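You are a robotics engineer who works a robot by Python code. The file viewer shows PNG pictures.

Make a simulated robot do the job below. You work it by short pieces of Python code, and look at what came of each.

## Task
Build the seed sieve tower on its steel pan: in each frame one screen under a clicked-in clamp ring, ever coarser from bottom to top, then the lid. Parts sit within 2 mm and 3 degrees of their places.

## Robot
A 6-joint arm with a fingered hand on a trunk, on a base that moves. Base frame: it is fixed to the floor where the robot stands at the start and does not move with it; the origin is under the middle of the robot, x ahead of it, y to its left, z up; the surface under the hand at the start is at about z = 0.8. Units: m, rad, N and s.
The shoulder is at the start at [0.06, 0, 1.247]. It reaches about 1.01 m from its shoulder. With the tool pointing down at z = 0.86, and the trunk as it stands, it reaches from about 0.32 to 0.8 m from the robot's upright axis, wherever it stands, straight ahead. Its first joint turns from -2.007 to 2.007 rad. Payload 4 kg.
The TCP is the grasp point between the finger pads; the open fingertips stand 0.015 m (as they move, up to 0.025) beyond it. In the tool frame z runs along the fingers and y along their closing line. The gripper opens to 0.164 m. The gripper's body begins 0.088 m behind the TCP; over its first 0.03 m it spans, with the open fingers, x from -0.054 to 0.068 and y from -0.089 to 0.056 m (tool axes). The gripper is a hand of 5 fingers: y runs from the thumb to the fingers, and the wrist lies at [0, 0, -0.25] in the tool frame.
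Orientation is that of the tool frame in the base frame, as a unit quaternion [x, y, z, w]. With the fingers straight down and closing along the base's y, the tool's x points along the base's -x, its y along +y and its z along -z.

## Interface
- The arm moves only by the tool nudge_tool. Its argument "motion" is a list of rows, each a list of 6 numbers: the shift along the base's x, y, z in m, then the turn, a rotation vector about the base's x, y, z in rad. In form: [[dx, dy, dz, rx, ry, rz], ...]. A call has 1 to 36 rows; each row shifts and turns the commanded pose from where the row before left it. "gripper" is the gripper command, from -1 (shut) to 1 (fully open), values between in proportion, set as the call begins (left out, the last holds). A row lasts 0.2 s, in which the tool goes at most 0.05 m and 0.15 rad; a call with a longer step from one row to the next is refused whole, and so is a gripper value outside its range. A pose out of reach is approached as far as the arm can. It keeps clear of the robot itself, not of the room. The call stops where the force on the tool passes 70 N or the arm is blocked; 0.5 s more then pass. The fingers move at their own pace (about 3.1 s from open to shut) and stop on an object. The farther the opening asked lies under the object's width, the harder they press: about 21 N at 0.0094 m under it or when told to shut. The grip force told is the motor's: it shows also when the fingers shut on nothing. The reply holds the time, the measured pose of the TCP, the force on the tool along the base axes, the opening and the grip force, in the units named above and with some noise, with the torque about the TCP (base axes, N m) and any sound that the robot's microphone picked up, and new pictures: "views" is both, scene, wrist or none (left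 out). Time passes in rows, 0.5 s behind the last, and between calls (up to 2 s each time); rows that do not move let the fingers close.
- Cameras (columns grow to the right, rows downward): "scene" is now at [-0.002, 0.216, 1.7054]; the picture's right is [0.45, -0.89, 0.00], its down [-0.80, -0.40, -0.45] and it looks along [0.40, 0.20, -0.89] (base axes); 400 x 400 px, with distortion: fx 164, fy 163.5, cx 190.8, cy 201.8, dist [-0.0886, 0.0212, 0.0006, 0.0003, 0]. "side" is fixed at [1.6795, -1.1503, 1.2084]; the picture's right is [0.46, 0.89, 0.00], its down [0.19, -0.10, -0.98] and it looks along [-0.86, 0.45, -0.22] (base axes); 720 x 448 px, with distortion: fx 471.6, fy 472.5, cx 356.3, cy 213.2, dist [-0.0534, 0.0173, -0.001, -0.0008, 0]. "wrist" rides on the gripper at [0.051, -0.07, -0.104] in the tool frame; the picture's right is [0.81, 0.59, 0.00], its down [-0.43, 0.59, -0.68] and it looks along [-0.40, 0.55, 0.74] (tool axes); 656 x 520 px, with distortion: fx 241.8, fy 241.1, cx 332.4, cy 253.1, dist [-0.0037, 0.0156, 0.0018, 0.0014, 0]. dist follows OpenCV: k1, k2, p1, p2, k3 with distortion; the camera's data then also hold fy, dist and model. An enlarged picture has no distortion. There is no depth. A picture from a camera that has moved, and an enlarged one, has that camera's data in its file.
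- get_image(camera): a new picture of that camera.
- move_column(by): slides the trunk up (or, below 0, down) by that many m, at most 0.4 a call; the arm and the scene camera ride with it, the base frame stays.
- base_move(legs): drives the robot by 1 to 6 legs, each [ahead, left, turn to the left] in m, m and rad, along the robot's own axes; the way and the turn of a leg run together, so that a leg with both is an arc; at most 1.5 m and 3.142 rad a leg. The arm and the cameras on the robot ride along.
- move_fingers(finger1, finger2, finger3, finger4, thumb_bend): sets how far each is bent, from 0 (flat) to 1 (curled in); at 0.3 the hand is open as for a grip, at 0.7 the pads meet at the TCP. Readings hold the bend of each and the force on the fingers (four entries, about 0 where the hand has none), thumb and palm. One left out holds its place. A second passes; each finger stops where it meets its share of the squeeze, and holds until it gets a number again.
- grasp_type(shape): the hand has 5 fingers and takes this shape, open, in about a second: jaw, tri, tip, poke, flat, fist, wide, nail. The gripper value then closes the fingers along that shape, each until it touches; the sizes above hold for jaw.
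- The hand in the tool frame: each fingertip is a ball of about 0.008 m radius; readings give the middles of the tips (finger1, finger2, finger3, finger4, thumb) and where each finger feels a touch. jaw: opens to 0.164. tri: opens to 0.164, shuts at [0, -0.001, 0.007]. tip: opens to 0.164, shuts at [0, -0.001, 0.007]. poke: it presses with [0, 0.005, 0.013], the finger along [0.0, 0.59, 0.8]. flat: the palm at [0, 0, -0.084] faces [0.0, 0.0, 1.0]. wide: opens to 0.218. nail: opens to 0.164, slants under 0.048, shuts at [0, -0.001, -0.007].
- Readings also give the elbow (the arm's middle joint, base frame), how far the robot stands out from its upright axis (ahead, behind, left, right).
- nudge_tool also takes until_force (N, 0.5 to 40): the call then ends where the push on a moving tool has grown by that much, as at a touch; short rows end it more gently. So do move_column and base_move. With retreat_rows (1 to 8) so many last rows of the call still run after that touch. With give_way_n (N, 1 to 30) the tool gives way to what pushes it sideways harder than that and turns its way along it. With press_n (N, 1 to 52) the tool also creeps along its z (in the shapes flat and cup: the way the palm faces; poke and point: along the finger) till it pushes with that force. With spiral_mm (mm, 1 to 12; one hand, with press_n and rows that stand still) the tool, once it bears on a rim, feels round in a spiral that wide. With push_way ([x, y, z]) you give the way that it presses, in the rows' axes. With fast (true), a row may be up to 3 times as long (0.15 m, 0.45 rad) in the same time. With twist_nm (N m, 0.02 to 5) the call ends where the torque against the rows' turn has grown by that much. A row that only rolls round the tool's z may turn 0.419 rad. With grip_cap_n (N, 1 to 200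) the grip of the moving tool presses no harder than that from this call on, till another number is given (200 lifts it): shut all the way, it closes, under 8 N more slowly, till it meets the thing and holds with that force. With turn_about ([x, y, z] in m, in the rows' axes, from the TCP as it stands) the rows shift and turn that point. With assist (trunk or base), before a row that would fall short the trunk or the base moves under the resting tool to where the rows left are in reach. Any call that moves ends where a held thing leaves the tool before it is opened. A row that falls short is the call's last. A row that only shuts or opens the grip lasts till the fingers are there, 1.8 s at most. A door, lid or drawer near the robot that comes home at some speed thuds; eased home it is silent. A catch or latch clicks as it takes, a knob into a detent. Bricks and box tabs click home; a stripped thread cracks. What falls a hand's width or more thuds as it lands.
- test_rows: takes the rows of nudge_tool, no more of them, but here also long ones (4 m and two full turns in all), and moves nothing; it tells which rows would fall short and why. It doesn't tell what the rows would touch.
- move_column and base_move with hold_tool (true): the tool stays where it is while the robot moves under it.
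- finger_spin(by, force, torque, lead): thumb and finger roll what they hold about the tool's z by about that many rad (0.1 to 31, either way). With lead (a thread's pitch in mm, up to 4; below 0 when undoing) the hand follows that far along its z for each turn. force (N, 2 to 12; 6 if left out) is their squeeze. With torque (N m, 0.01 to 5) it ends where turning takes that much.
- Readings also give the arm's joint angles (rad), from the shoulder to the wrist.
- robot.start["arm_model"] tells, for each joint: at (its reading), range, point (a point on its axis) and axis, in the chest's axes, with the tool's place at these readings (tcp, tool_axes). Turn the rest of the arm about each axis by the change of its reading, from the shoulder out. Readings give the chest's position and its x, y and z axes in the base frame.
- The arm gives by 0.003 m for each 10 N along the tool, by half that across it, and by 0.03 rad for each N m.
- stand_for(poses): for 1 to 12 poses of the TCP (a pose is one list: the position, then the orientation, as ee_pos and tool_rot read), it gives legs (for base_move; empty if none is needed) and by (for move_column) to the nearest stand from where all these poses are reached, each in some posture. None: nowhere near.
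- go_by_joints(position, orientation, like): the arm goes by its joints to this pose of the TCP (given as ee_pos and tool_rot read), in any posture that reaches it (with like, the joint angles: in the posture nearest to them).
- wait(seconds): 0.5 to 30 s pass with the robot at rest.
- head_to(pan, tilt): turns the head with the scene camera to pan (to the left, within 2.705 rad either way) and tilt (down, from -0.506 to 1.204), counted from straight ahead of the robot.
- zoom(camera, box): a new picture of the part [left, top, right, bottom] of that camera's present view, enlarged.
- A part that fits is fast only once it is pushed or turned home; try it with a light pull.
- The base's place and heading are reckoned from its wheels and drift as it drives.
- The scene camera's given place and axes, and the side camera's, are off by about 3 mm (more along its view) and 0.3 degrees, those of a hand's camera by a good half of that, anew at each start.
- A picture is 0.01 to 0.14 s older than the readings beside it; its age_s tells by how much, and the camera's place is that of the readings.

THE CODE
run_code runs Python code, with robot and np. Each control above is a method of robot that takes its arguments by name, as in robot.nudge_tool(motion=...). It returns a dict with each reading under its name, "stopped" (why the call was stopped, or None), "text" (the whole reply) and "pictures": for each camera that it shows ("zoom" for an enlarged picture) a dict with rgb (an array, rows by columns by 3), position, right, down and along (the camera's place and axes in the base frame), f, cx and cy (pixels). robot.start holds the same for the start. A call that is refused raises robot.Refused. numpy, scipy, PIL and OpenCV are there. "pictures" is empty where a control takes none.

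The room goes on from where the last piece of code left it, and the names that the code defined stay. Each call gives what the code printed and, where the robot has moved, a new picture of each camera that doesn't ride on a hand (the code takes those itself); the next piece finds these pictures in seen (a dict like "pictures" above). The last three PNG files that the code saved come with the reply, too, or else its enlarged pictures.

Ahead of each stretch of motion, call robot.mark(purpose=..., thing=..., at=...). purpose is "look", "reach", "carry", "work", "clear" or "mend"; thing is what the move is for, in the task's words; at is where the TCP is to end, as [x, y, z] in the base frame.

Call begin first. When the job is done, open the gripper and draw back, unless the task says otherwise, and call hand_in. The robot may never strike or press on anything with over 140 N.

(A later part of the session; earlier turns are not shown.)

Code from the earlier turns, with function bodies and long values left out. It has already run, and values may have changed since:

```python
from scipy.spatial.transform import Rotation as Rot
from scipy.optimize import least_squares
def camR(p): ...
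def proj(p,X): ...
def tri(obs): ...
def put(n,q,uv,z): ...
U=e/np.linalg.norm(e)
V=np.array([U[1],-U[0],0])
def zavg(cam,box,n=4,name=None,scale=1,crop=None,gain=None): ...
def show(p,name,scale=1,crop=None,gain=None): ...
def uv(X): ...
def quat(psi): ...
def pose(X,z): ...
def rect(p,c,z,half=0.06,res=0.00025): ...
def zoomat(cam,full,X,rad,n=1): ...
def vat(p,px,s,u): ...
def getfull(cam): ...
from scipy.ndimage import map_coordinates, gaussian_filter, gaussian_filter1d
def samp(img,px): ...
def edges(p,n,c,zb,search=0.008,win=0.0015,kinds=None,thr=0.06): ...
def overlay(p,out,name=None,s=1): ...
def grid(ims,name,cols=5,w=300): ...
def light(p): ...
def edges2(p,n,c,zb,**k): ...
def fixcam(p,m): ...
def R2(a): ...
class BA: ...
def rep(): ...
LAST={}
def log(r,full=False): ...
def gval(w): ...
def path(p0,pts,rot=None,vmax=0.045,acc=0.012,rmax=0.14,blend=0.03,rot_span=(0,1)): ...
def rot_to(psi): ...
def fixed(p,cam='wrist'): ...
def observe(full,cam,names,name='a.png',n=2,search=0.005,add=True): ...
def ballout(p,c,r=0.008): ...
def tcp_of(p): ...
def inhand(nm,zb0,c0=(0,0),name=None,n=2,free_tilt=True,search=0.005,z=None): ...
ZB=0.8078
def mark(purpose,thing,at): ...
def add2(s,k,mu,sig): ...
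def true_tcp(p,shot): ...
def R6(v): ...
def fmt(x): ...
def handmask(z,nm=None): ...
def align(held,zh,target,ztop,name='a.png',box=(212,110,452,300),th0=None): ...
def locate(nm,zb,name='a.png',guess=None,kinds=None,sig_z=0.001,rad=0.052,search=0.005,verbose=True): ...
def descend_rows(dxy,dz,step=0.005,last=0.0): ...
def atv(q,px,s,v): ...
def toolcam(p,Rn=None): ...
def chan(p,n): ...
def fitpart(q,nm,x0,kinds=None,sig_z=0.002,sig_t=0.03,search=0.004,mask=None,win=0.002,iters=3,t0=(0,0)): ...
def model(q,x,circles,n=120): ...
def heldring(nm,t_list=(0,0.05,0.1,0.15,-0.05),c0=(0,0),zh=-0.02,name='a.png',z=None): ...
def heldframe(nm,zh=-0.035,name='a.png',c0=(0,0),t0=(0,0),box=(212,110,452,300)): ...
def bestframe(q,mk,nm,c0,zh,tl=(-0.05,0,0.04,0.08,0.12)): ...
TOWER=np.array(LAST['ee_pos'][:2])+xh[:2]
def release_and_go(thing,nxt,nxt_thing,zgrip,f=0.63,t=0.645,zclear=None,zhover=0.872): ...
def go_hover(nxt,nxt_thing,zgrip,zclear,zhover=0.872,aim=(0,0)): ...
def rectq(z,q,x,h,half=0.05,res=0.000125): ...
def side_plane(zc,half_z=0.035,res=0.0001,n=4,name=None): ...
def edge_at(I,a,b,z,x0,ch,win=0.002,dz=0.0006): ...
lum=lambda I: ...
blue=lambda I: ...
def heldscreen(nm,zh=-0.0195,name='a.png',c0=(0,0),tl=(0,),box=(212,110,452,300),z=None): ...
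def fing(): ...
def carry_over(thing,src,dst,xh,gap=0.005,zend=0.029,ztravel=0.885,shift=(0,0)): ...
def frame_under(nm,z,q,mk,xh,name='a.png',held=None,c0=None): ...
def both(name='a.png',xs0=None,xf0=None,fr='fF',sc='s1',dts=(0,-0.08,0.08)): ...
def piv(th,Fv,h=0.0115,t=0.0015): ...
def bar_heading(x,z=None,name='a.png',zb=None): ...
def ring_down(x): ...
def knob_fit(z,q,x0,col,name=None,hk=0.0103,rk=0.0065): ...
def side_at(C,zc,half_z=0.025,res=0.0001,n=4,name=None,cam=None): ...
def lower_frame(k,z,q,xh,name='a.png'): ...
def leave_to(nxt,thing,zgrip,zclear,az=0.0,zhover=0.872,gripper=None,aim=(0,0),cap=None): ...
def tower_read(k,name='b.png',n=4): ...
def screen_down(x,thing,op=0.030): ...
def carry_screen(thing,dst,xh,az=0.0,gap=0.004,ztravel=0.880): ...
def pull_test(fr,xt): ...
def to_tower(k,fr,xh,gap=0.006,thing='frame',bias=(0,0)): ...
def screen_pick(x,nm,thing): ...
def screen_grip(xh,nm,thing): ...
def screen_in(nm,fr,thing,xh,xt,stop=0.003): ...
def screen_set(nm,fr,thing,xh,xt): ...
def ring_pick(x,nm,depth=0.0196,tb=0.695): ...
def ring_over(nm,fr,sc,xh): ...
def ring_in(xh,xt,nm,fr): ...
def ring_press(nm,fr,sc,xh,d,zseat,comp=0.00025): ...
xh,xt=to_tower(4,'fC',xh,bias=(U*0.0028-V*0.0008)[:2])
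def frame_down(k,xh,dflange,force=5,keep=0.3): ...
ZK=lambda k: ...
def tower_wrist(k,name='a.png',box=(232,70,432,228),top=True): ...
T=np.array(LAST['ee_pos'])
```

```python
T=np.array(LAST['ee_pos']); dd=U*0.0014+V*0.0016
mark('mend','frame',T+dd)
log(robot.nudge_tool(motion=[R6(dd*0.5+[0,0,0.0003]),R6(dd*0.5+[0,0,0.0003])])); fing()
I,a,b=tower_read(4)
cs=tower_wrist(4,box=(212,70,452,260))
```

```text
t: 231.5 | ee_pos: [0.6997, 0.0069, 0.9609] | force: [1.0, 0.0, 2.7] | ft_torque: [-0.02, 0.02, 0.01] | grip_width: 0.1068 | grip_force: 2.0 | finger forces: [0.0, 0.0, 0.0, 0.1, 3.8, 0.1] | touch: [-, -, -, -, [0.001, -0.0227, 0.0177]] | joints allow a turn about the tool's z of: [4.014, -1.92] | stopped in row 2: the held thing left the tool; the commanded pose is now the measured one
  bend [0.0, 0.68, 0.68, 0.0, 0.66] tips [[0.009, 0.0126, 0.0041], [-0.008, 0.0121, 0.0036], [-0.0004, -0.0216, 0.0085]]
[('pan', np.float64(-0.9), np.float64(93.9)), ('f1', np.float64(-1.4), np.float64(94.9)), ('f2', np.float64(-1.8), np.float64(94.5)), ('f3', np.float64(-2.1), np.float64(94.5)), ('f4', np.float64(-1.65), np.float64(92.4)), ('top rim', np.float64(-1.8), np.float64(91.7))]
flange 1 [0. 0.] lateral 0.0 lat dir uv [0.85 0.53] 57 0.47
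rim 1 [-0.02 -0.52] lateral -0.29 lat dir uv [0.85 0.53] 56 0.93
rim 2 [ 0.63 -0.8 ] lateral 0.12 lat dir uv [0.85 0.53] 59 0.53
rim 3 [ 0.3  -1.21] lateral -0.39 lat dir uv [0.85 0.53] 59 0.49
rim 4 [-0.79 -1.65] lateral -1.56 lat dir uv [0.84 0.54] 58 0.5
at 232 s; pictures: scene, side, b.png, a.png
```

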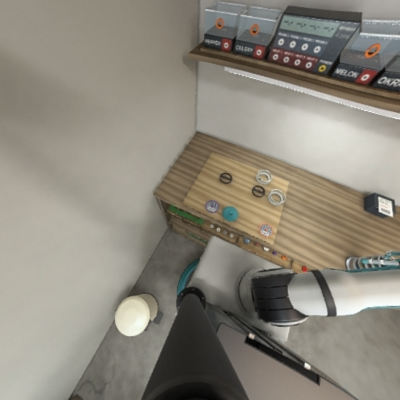

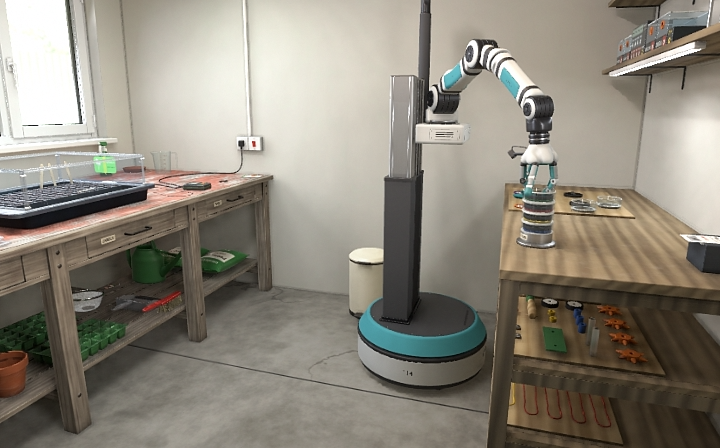

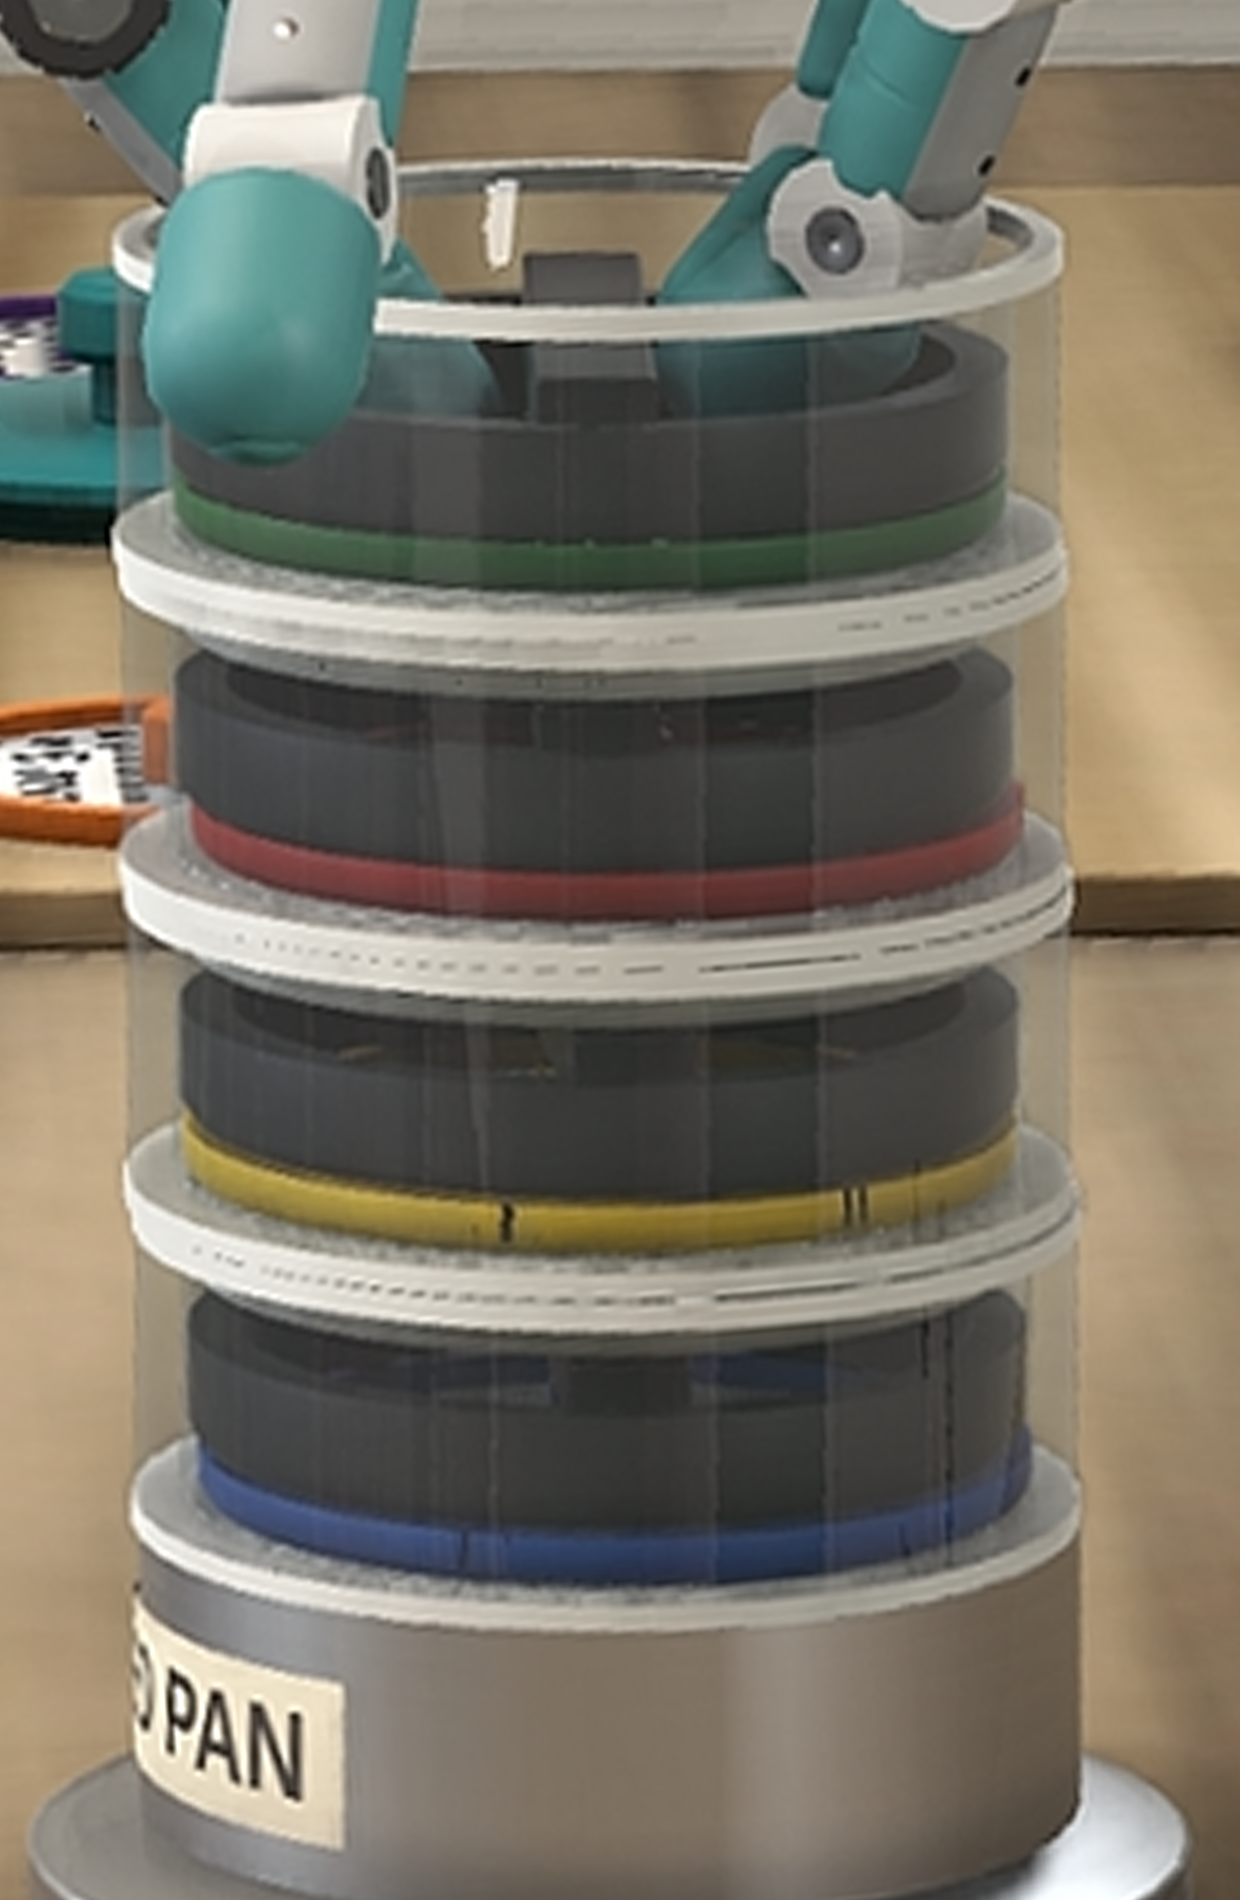

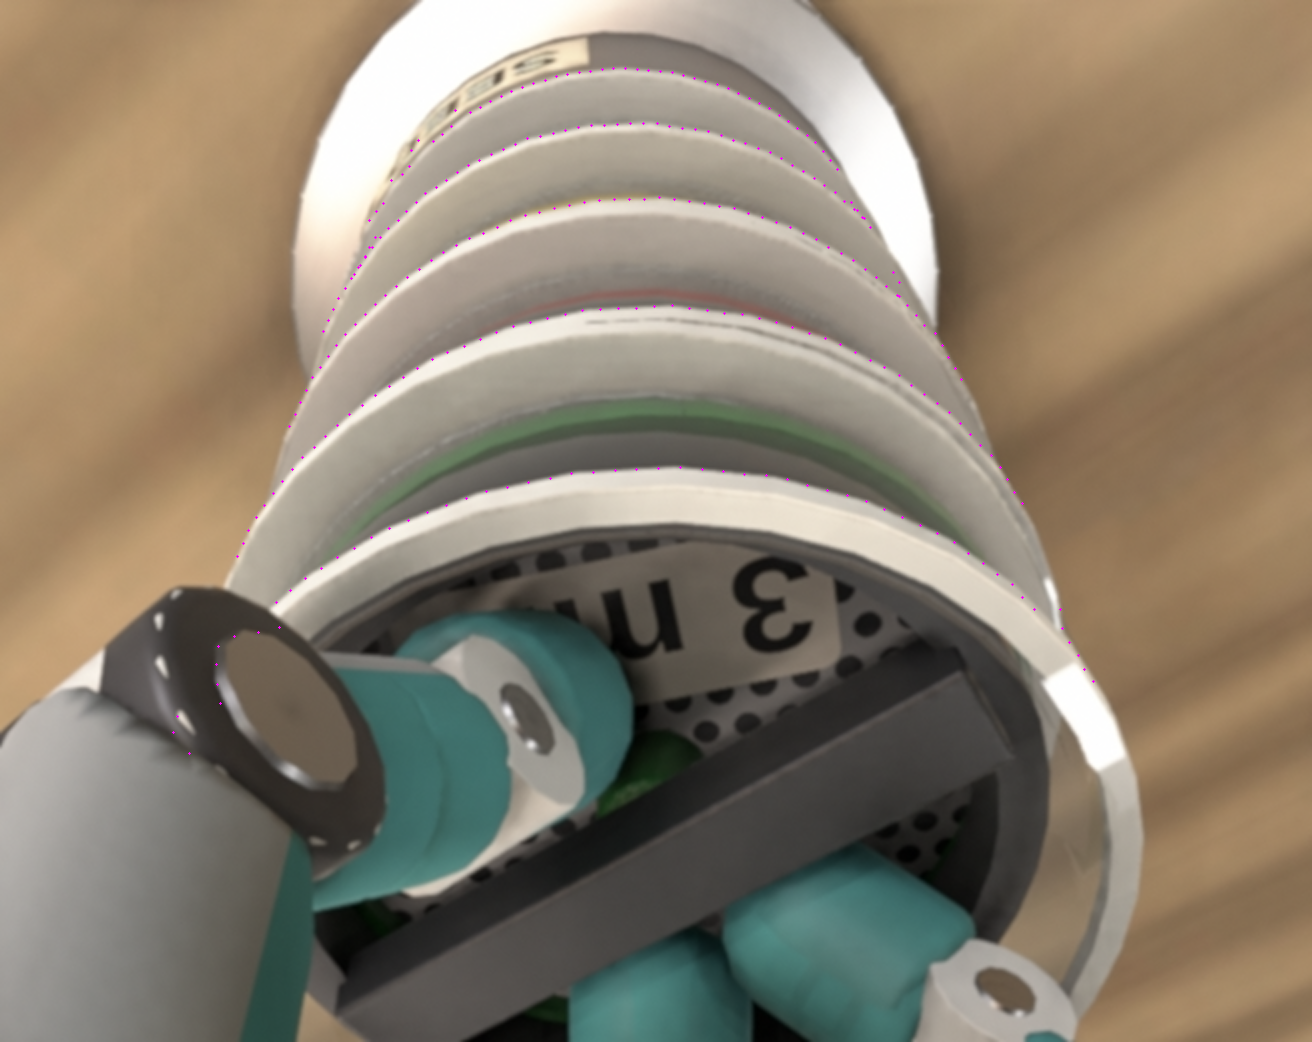

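```python
T=np.array(LAST['ee_pos']); dd=U*0.0012+V*0.0024
mark('mend','frame',T+dd)
log(robot.nudge_tool(motion=[R6(dd*0.5),R6(dd*0.5)])); fing()
I,a,b=tower_read(4)
cs=tower_wrist(4,box=(212,70,452,260))
```

```text
t: 232.7 | ee_pos: [0.7017, 0.0101, 0.9594] | force: [-0.8, 0.2, 3.1] | ft_torque: [-0.02, 0.03, 0.01] | grip_width: 0.1064 | grip_force: 1.1 | finger forces: [0.1, 0.4, 0.0, 0.0, 2.0, 0.0] | touch: [-, -, -, -, [0.0012, -0.0225, 0.0161]] | joints allow a turn about the tool's z of: [4.014, -1.92]
  bend [0.0, 0.68, 0.68, 0.0, 0.64] tips [[0.0085, 0.0118, 0.0022], [-0.008, 0.0121, 0.0036], [-0.0002, -0.0212, 0.0071]]
[('pan', np.float64(-0.9), np.float64(93.9)), ('f1', np.float64(-1.4), np.float64(94.9)), ('f2', np.float64(-1.25), np.float64(95.2)), ('f3', np.float64(-0.9), np.float64(94.5)), ('f4', np.float64(0.0), np.float64(91.9)), ('top rim', np.float64(0.1), np.float64(90.1))]
flange 1 [0. 0.] lateral 0.0 lat dir uv [0.84 0.54] 54 0.41
rim 1 [-0.2  -0.22] lateral -0.29 lat dir uv [0.84 0.55] 56 0.5
rim 2 [0.6 0.3] lateral 0.67 lat dir uv [0.84 0.54] 59 0.46
rim 3 [ 0.32 -0.06] lateral 0.24 lat dir uv [0.84 0.54] 59 0.53
rim 4 [-0.62 -0.27] lateral -0.66 lat dir uv [0.84 0.55] 59 0.48
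at 233 s; pictures: scene, side, b.png, a.png
```

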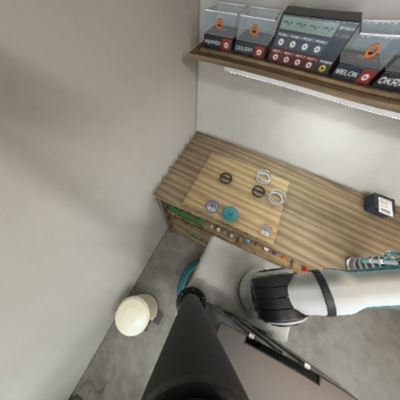

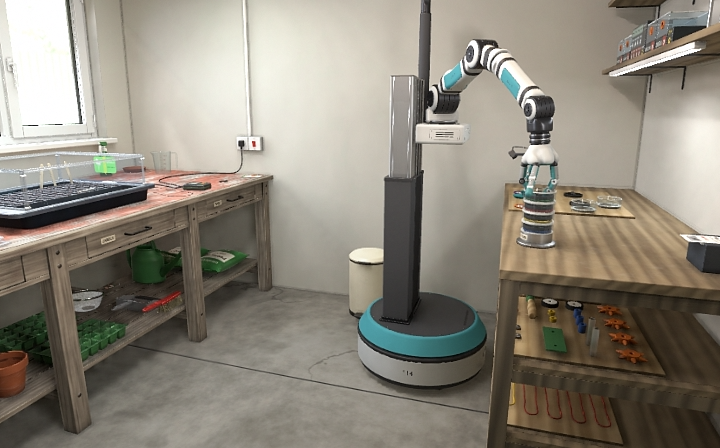

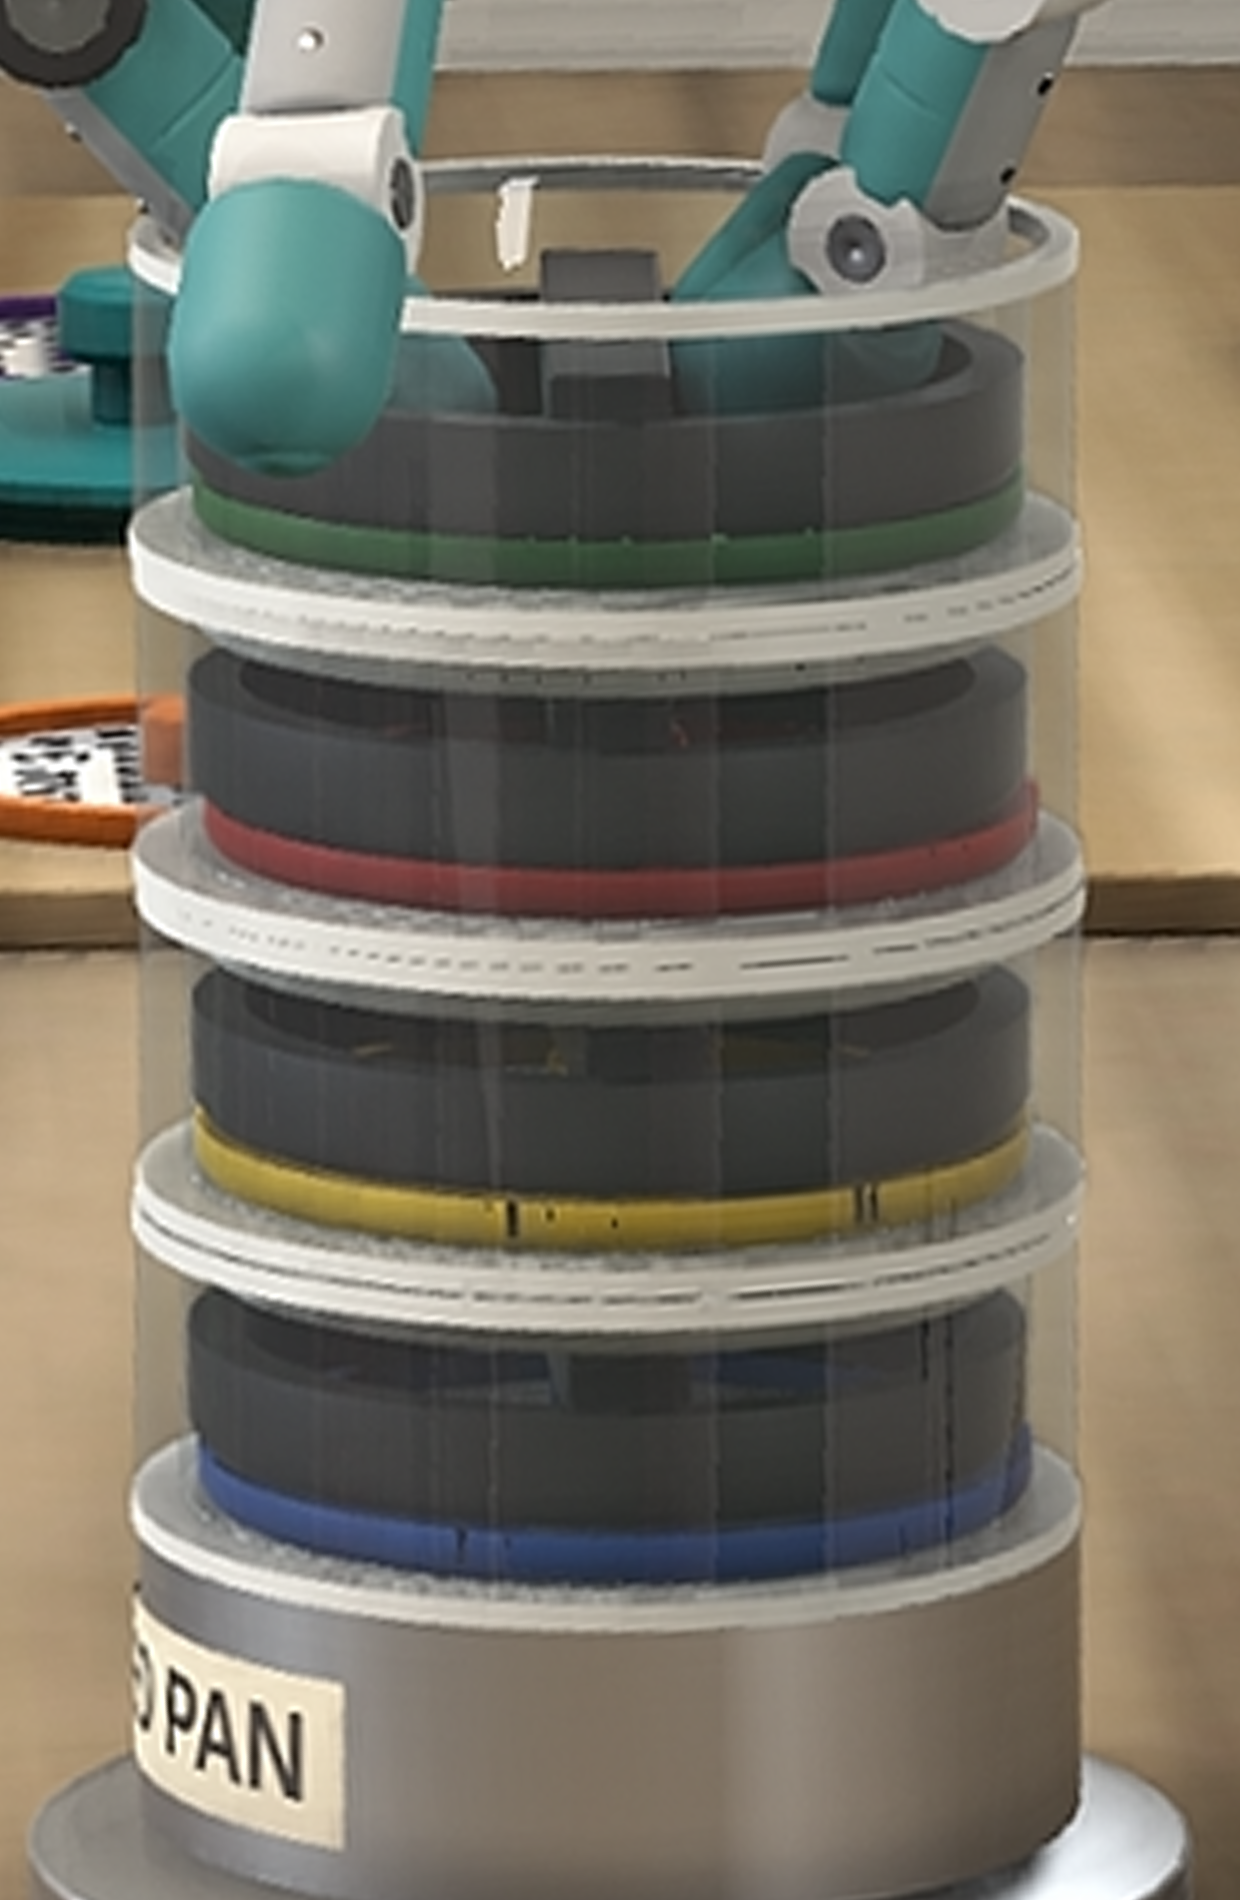

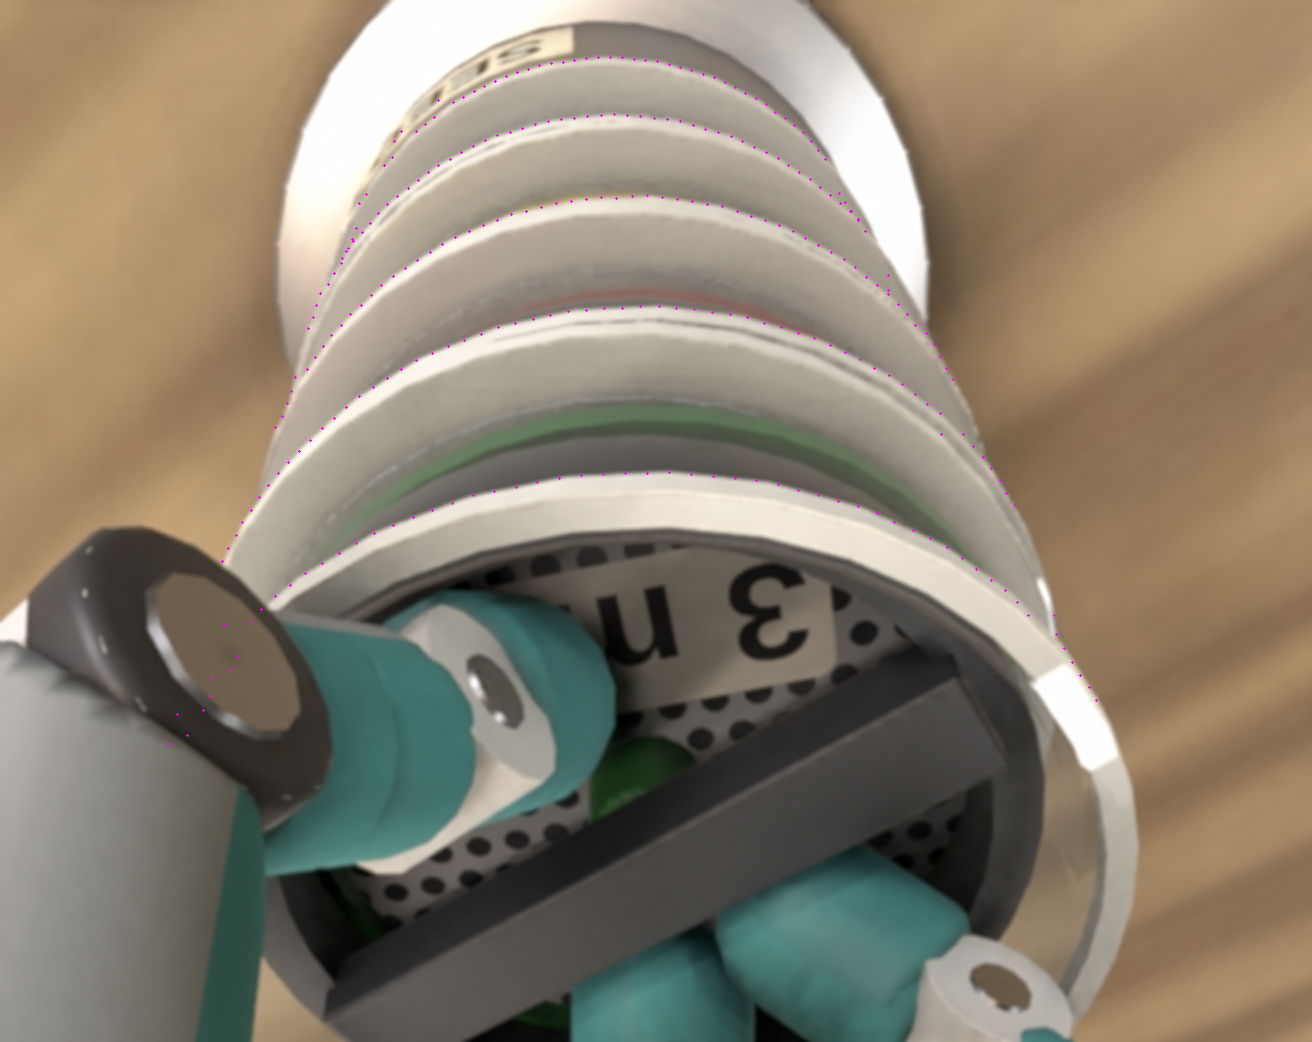

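```python
T=np.array(LAST['ee_pos']); mark('clear','frame',T+[0,0,0.022])
log(robot.nudge_tool(motion=[R6([0,0,0.002]),R6([0,0,0.004]),R6([0,0,0.008]),R6([0,0,0.009])])); fing()
if not LAST['stopped']:
    cs=tower_wrist(4,box=(212,70,452,260),name='c.png')
    leave_to('s4','4 mm screen',0.8270,0.987,az=np.radians(27),gripper=gval(0.030),cap=10)
    if not LAST['stopped']: x=locate('s4',ZB)
I,a,b=tower_read(4)
```

```text
t: 234.7 | ee_pos: [0.699, 0.0107, 0.9823] | force: [0.6, -0.2, -0.1] | ft_torque: [-0.02, 0.04, 0.03] | grip_width: 0.1074 | grip_force: 0.0 | finger forces: [0.1, 0.0, 0.0, 0.0, 0.0, 0.0] | joints allow a turn about the tool's z of: [4.014, -1.92]
  bend [0.0, 0.67, 0.67, 0.0, 0.66] tips [[0.008, 0.0126, 0.0068], [-0.0082, 0.0111, 0.0074], [0.0001, -0.0163, 0.0069]]
flange 1 [0. 0.] lateral 0.0 lat dir uv [0.83 0.56] 52 0.46
rim 1 [-0.03 -0.13] lateral -0.1 lat dir uv [0.83 0.56] 55 0.54
rim 2 [0.63 0.37] lateral 0.72 lat dir uv [0.83 0.55] 59 0.53
rim 3 [0.32 0.22] lateral 0.39 lat dir uv [0.83 0.56] 59 0.51
rim 4 [-0.14  1.72] lateral 0.83 lat dir uv [0.83 0.55] 60 0.48
23 every row is in reach
t: 240.4 | ee_pos: [0.0767, 0.6038, 0.8732] | force: [0.0, -0.6, -1.1] | ft_torque: [0.01, -0.01, 0.0] | grip_width: 0.0294 | grip_force: 0.1 | finger forces: [0.1, 0.0, 0.0, 0.1, 0.1, 0.1] | joints allow a turn about the tool's z of: [1.745, -4.014]
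tri [0.0, 0.63, 0.63, 0.0, 0.63] [[0.1116, -0.0364, -0.0099], [0.0125, 0.0184, 0.0056], [-0.0127, 0.0184, 0.0069], [-0.1128, -0.0375, -0.0117], [-0.0002, -0.0239, 0.0064]]
s4 from TCP u,v,z mm [  0.1  -2.9 -65.7] tilt deg [-0. -0.] 0.44 [('so', 60), ('si', 40), ('sob', 38)] | against plan uv [ 0.2 -1.8]
[('pan', np.float64(-0.9), np.float64(93.9)), ('f1', np.float64(-1.35), np.float64(95.0)), ('f2', np.float64(-1.25), np.float64(95.2)), ('f3', np.float64(-0.85), np.float64(94.4)), ('f4', np.float64(0.45), np.float64(91.8)), ('top rim', np.float64(0.45), np.float64(94.2))]
at 240 s; pictures: scene, side, c.png, a.png, b.png
```

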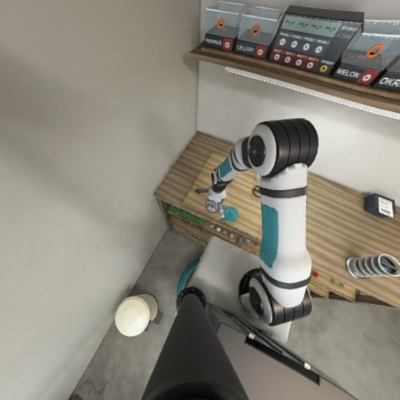

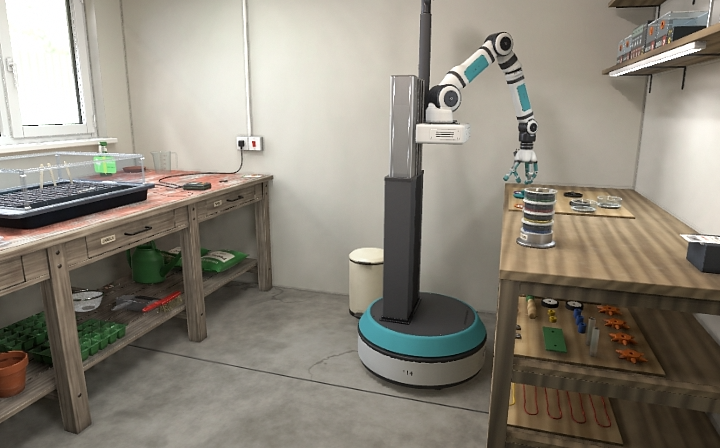

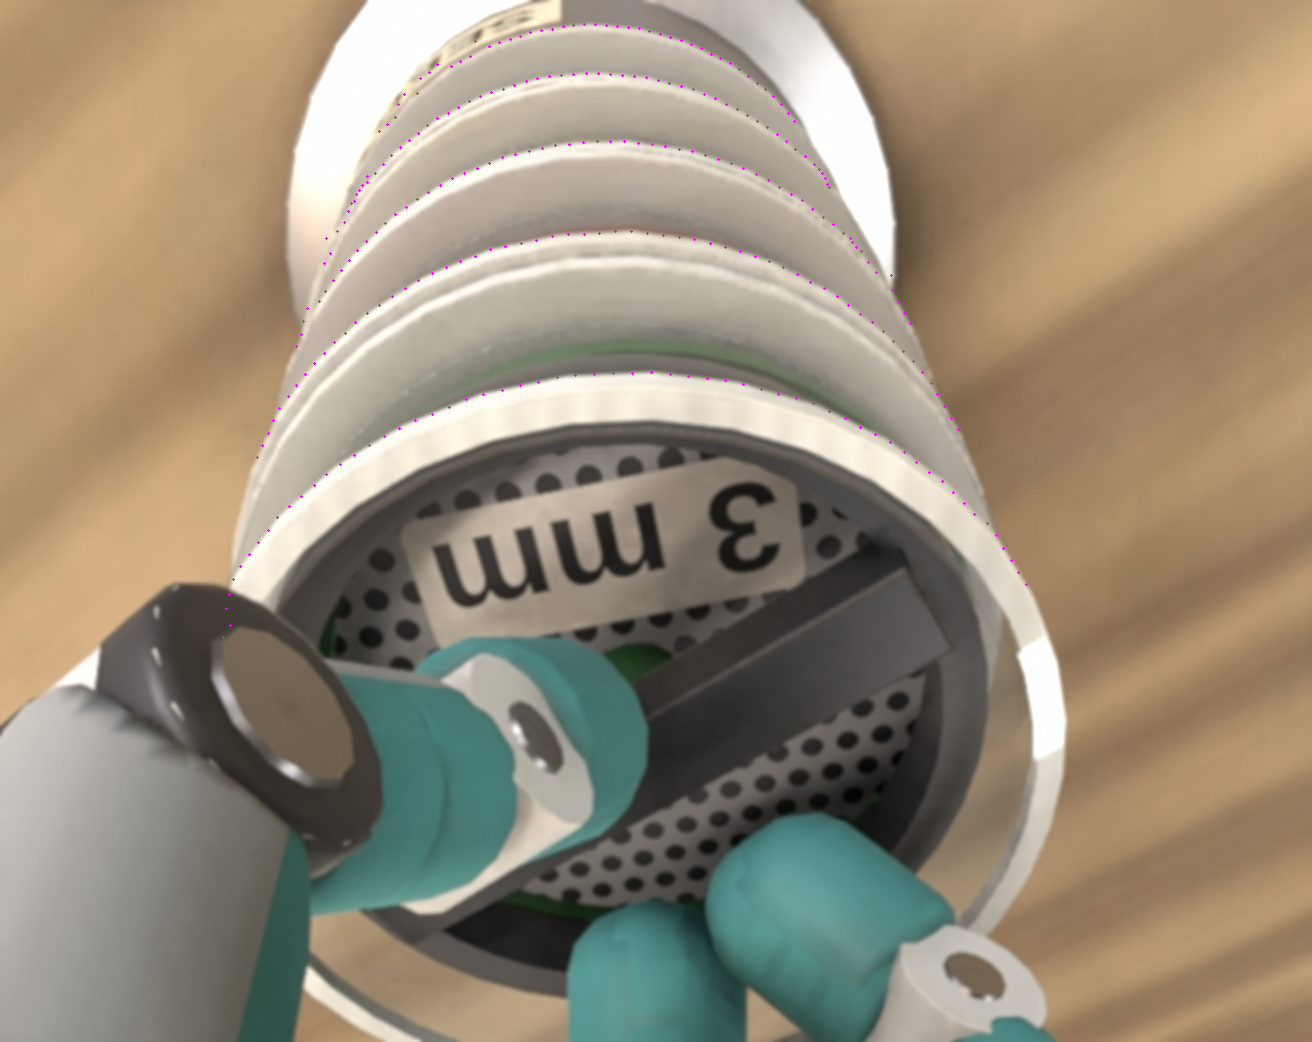

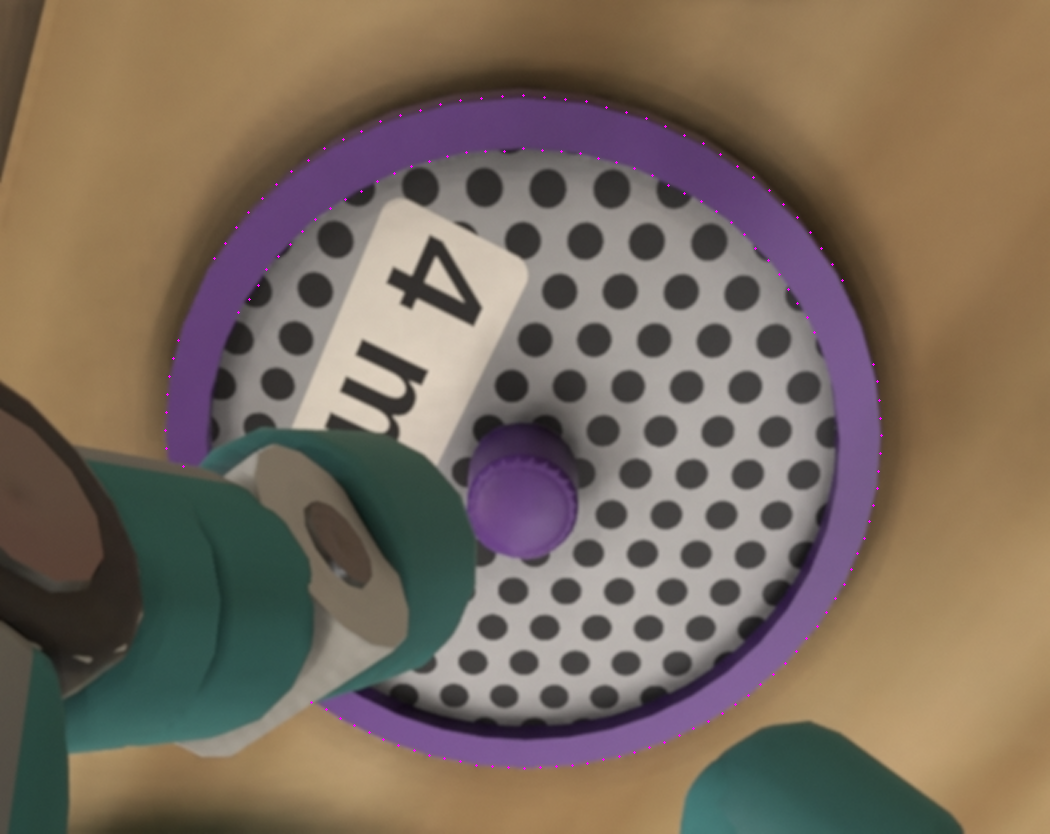

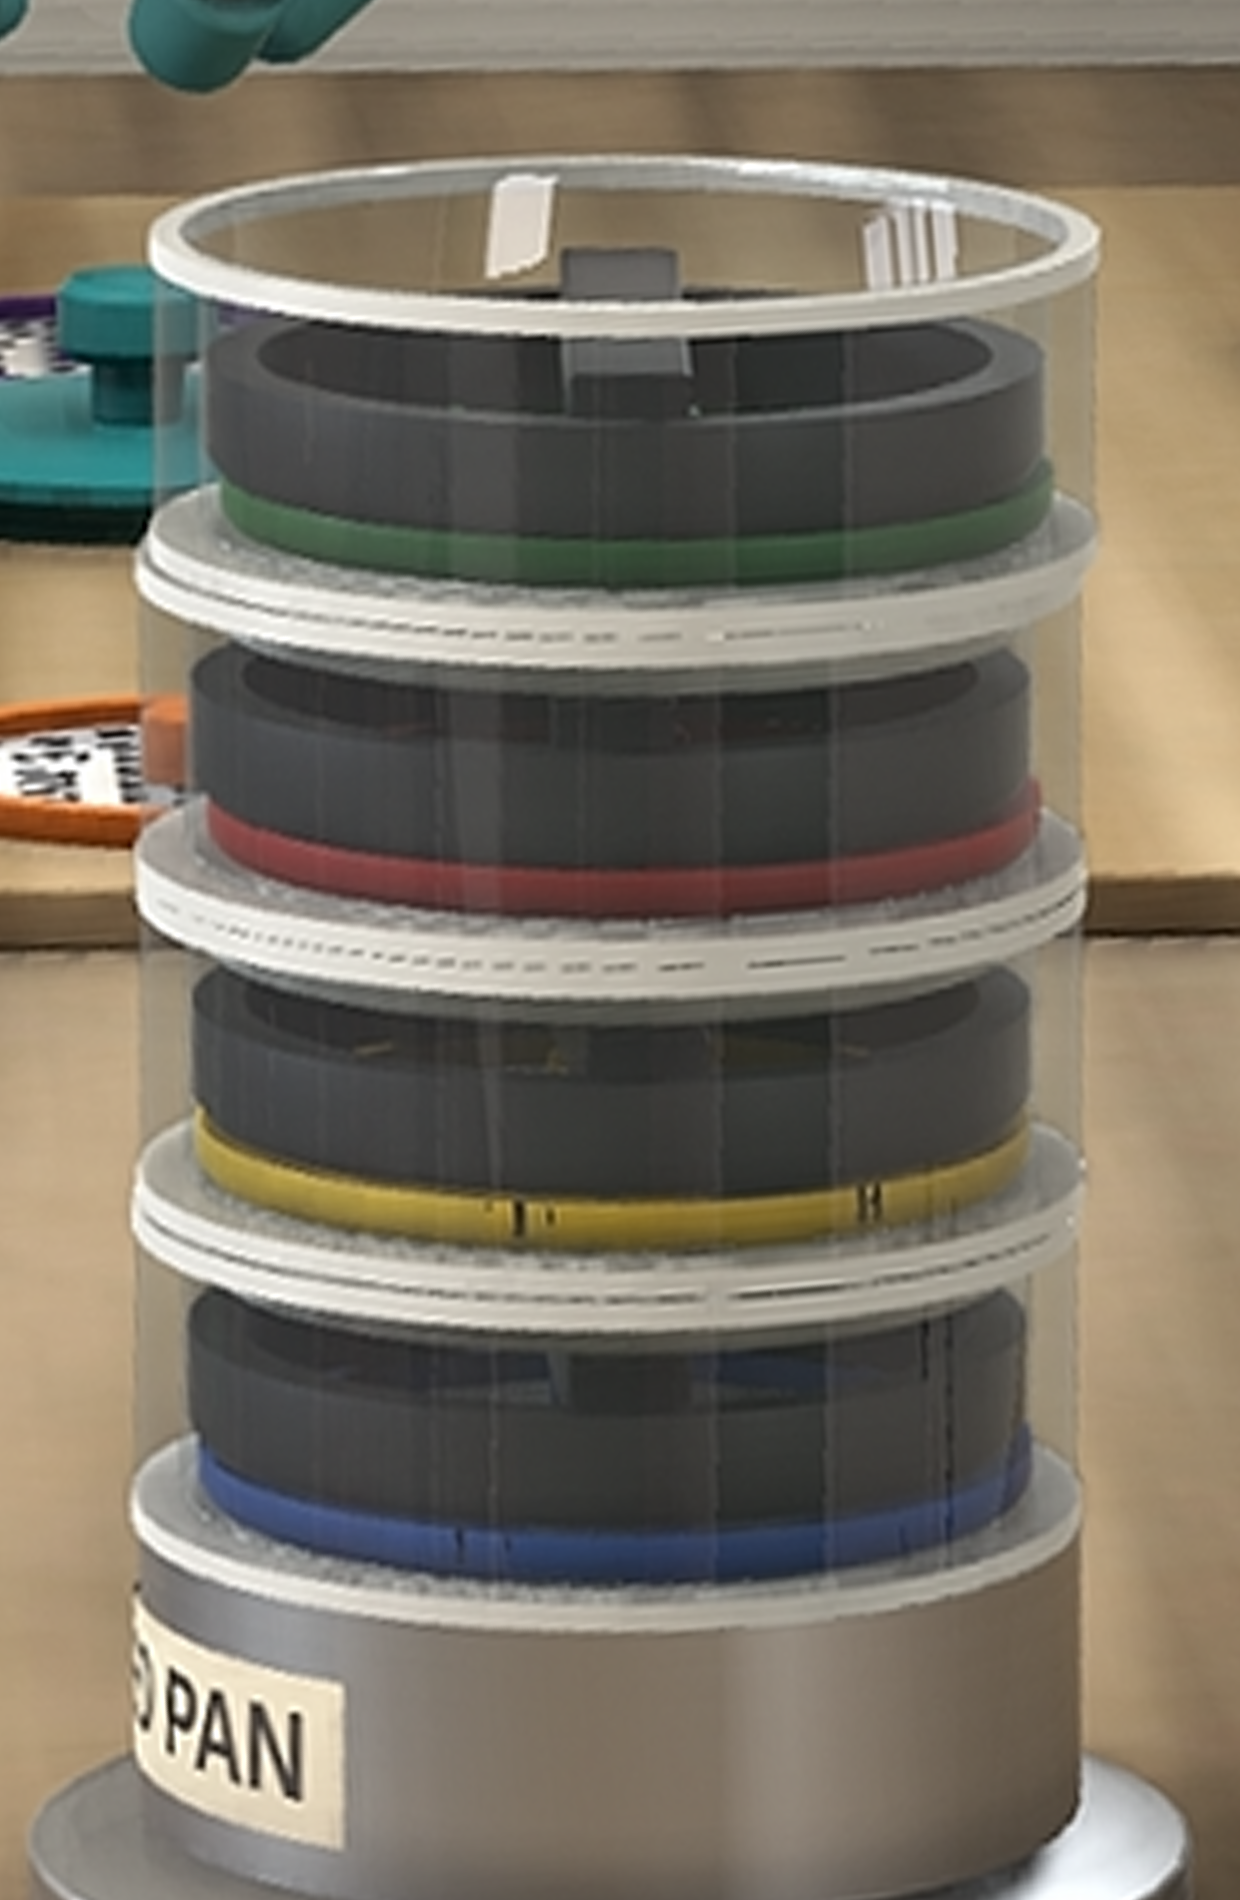

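```python
xh=screen_pick(x,'s4','4 mm screen')
```

```text
t: 242.3 | ee_pos: [0.0759, 0.6011, 0.8307] | force: [0.6, -1.0, 0.1] | ft_torque: [0.04, 0.01, 0.01] | grip_width: 0.0294 | grip_force: 0.0 | finger forces: [0.1, 0.0, 0.0, 0.0, 0.1, 0.0] | joints allow a turn about the tool's z of: [1.745, -4.189]
s4 held u,v,z mm [  1.6  -0.1 -23.5] tilt deg [-0.2 -0.1] 0.35 [39, 34, 38]
t: 243.8 | ee_pos: [0.0739, 0.6028, 0.8267] | force: [1.0, 0.0, 1.2] | ft_torque: [-0.02, 0.04, 0.04] | grip_width: 0.0294 | grip_force: 0.0 | finger forces: [0.0, 0.0, 0.0, 0.0, 0.5, 0.0] | touch: [-, -, -, -, [0.0051, -0.0244, 0.0169]] | joints allow a turn about the tool's z of: [1.745, -4.189] | stopped in row 5: the force on the tool changed by as much as was asked; the commanded pose now lies on the row's line, as far along as the tool got
t: 245.1 | ee_pos: [0.0741, 0.6029, 0.8272] | force: [1.0, -0.2, 2.2] | mean force: [0.37, -0.27, 1.59] | ft_torque: [0.02, -0.03, -0.01] | grip_width: 0.0063 | grip_force: 10.2 | finger forces: [0.1, 4.7, 3.6, 0.0, 5.6, 0.0] | touch: [-, [0.0046, 0.0063, 0.0085], [-0.0031, 0.0047, 0.0078], -, [0.0008, -0.0063, 0.008]] | joints allow a turn about the tool's z of: [1.745, -4.189]
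[0.04, 0.67, 0.68, 0.0, 0.68] [[0.1104, -0.0366, -0.008], [0.0079, 0.0104, 0.0075], [-0.007, 0.0095, 0.0071], [-0.1127, -0.0362, -0.0095], [-0.0007, -0.0126, 0.0069]]
s4 held u,v,z mm [  1.   -0.4 -19.6] tilt deg [-0.2 -0.1] 0.35 [36, 41, 39]
at 245 s; pictures: scene, side, b.png, a.png
```

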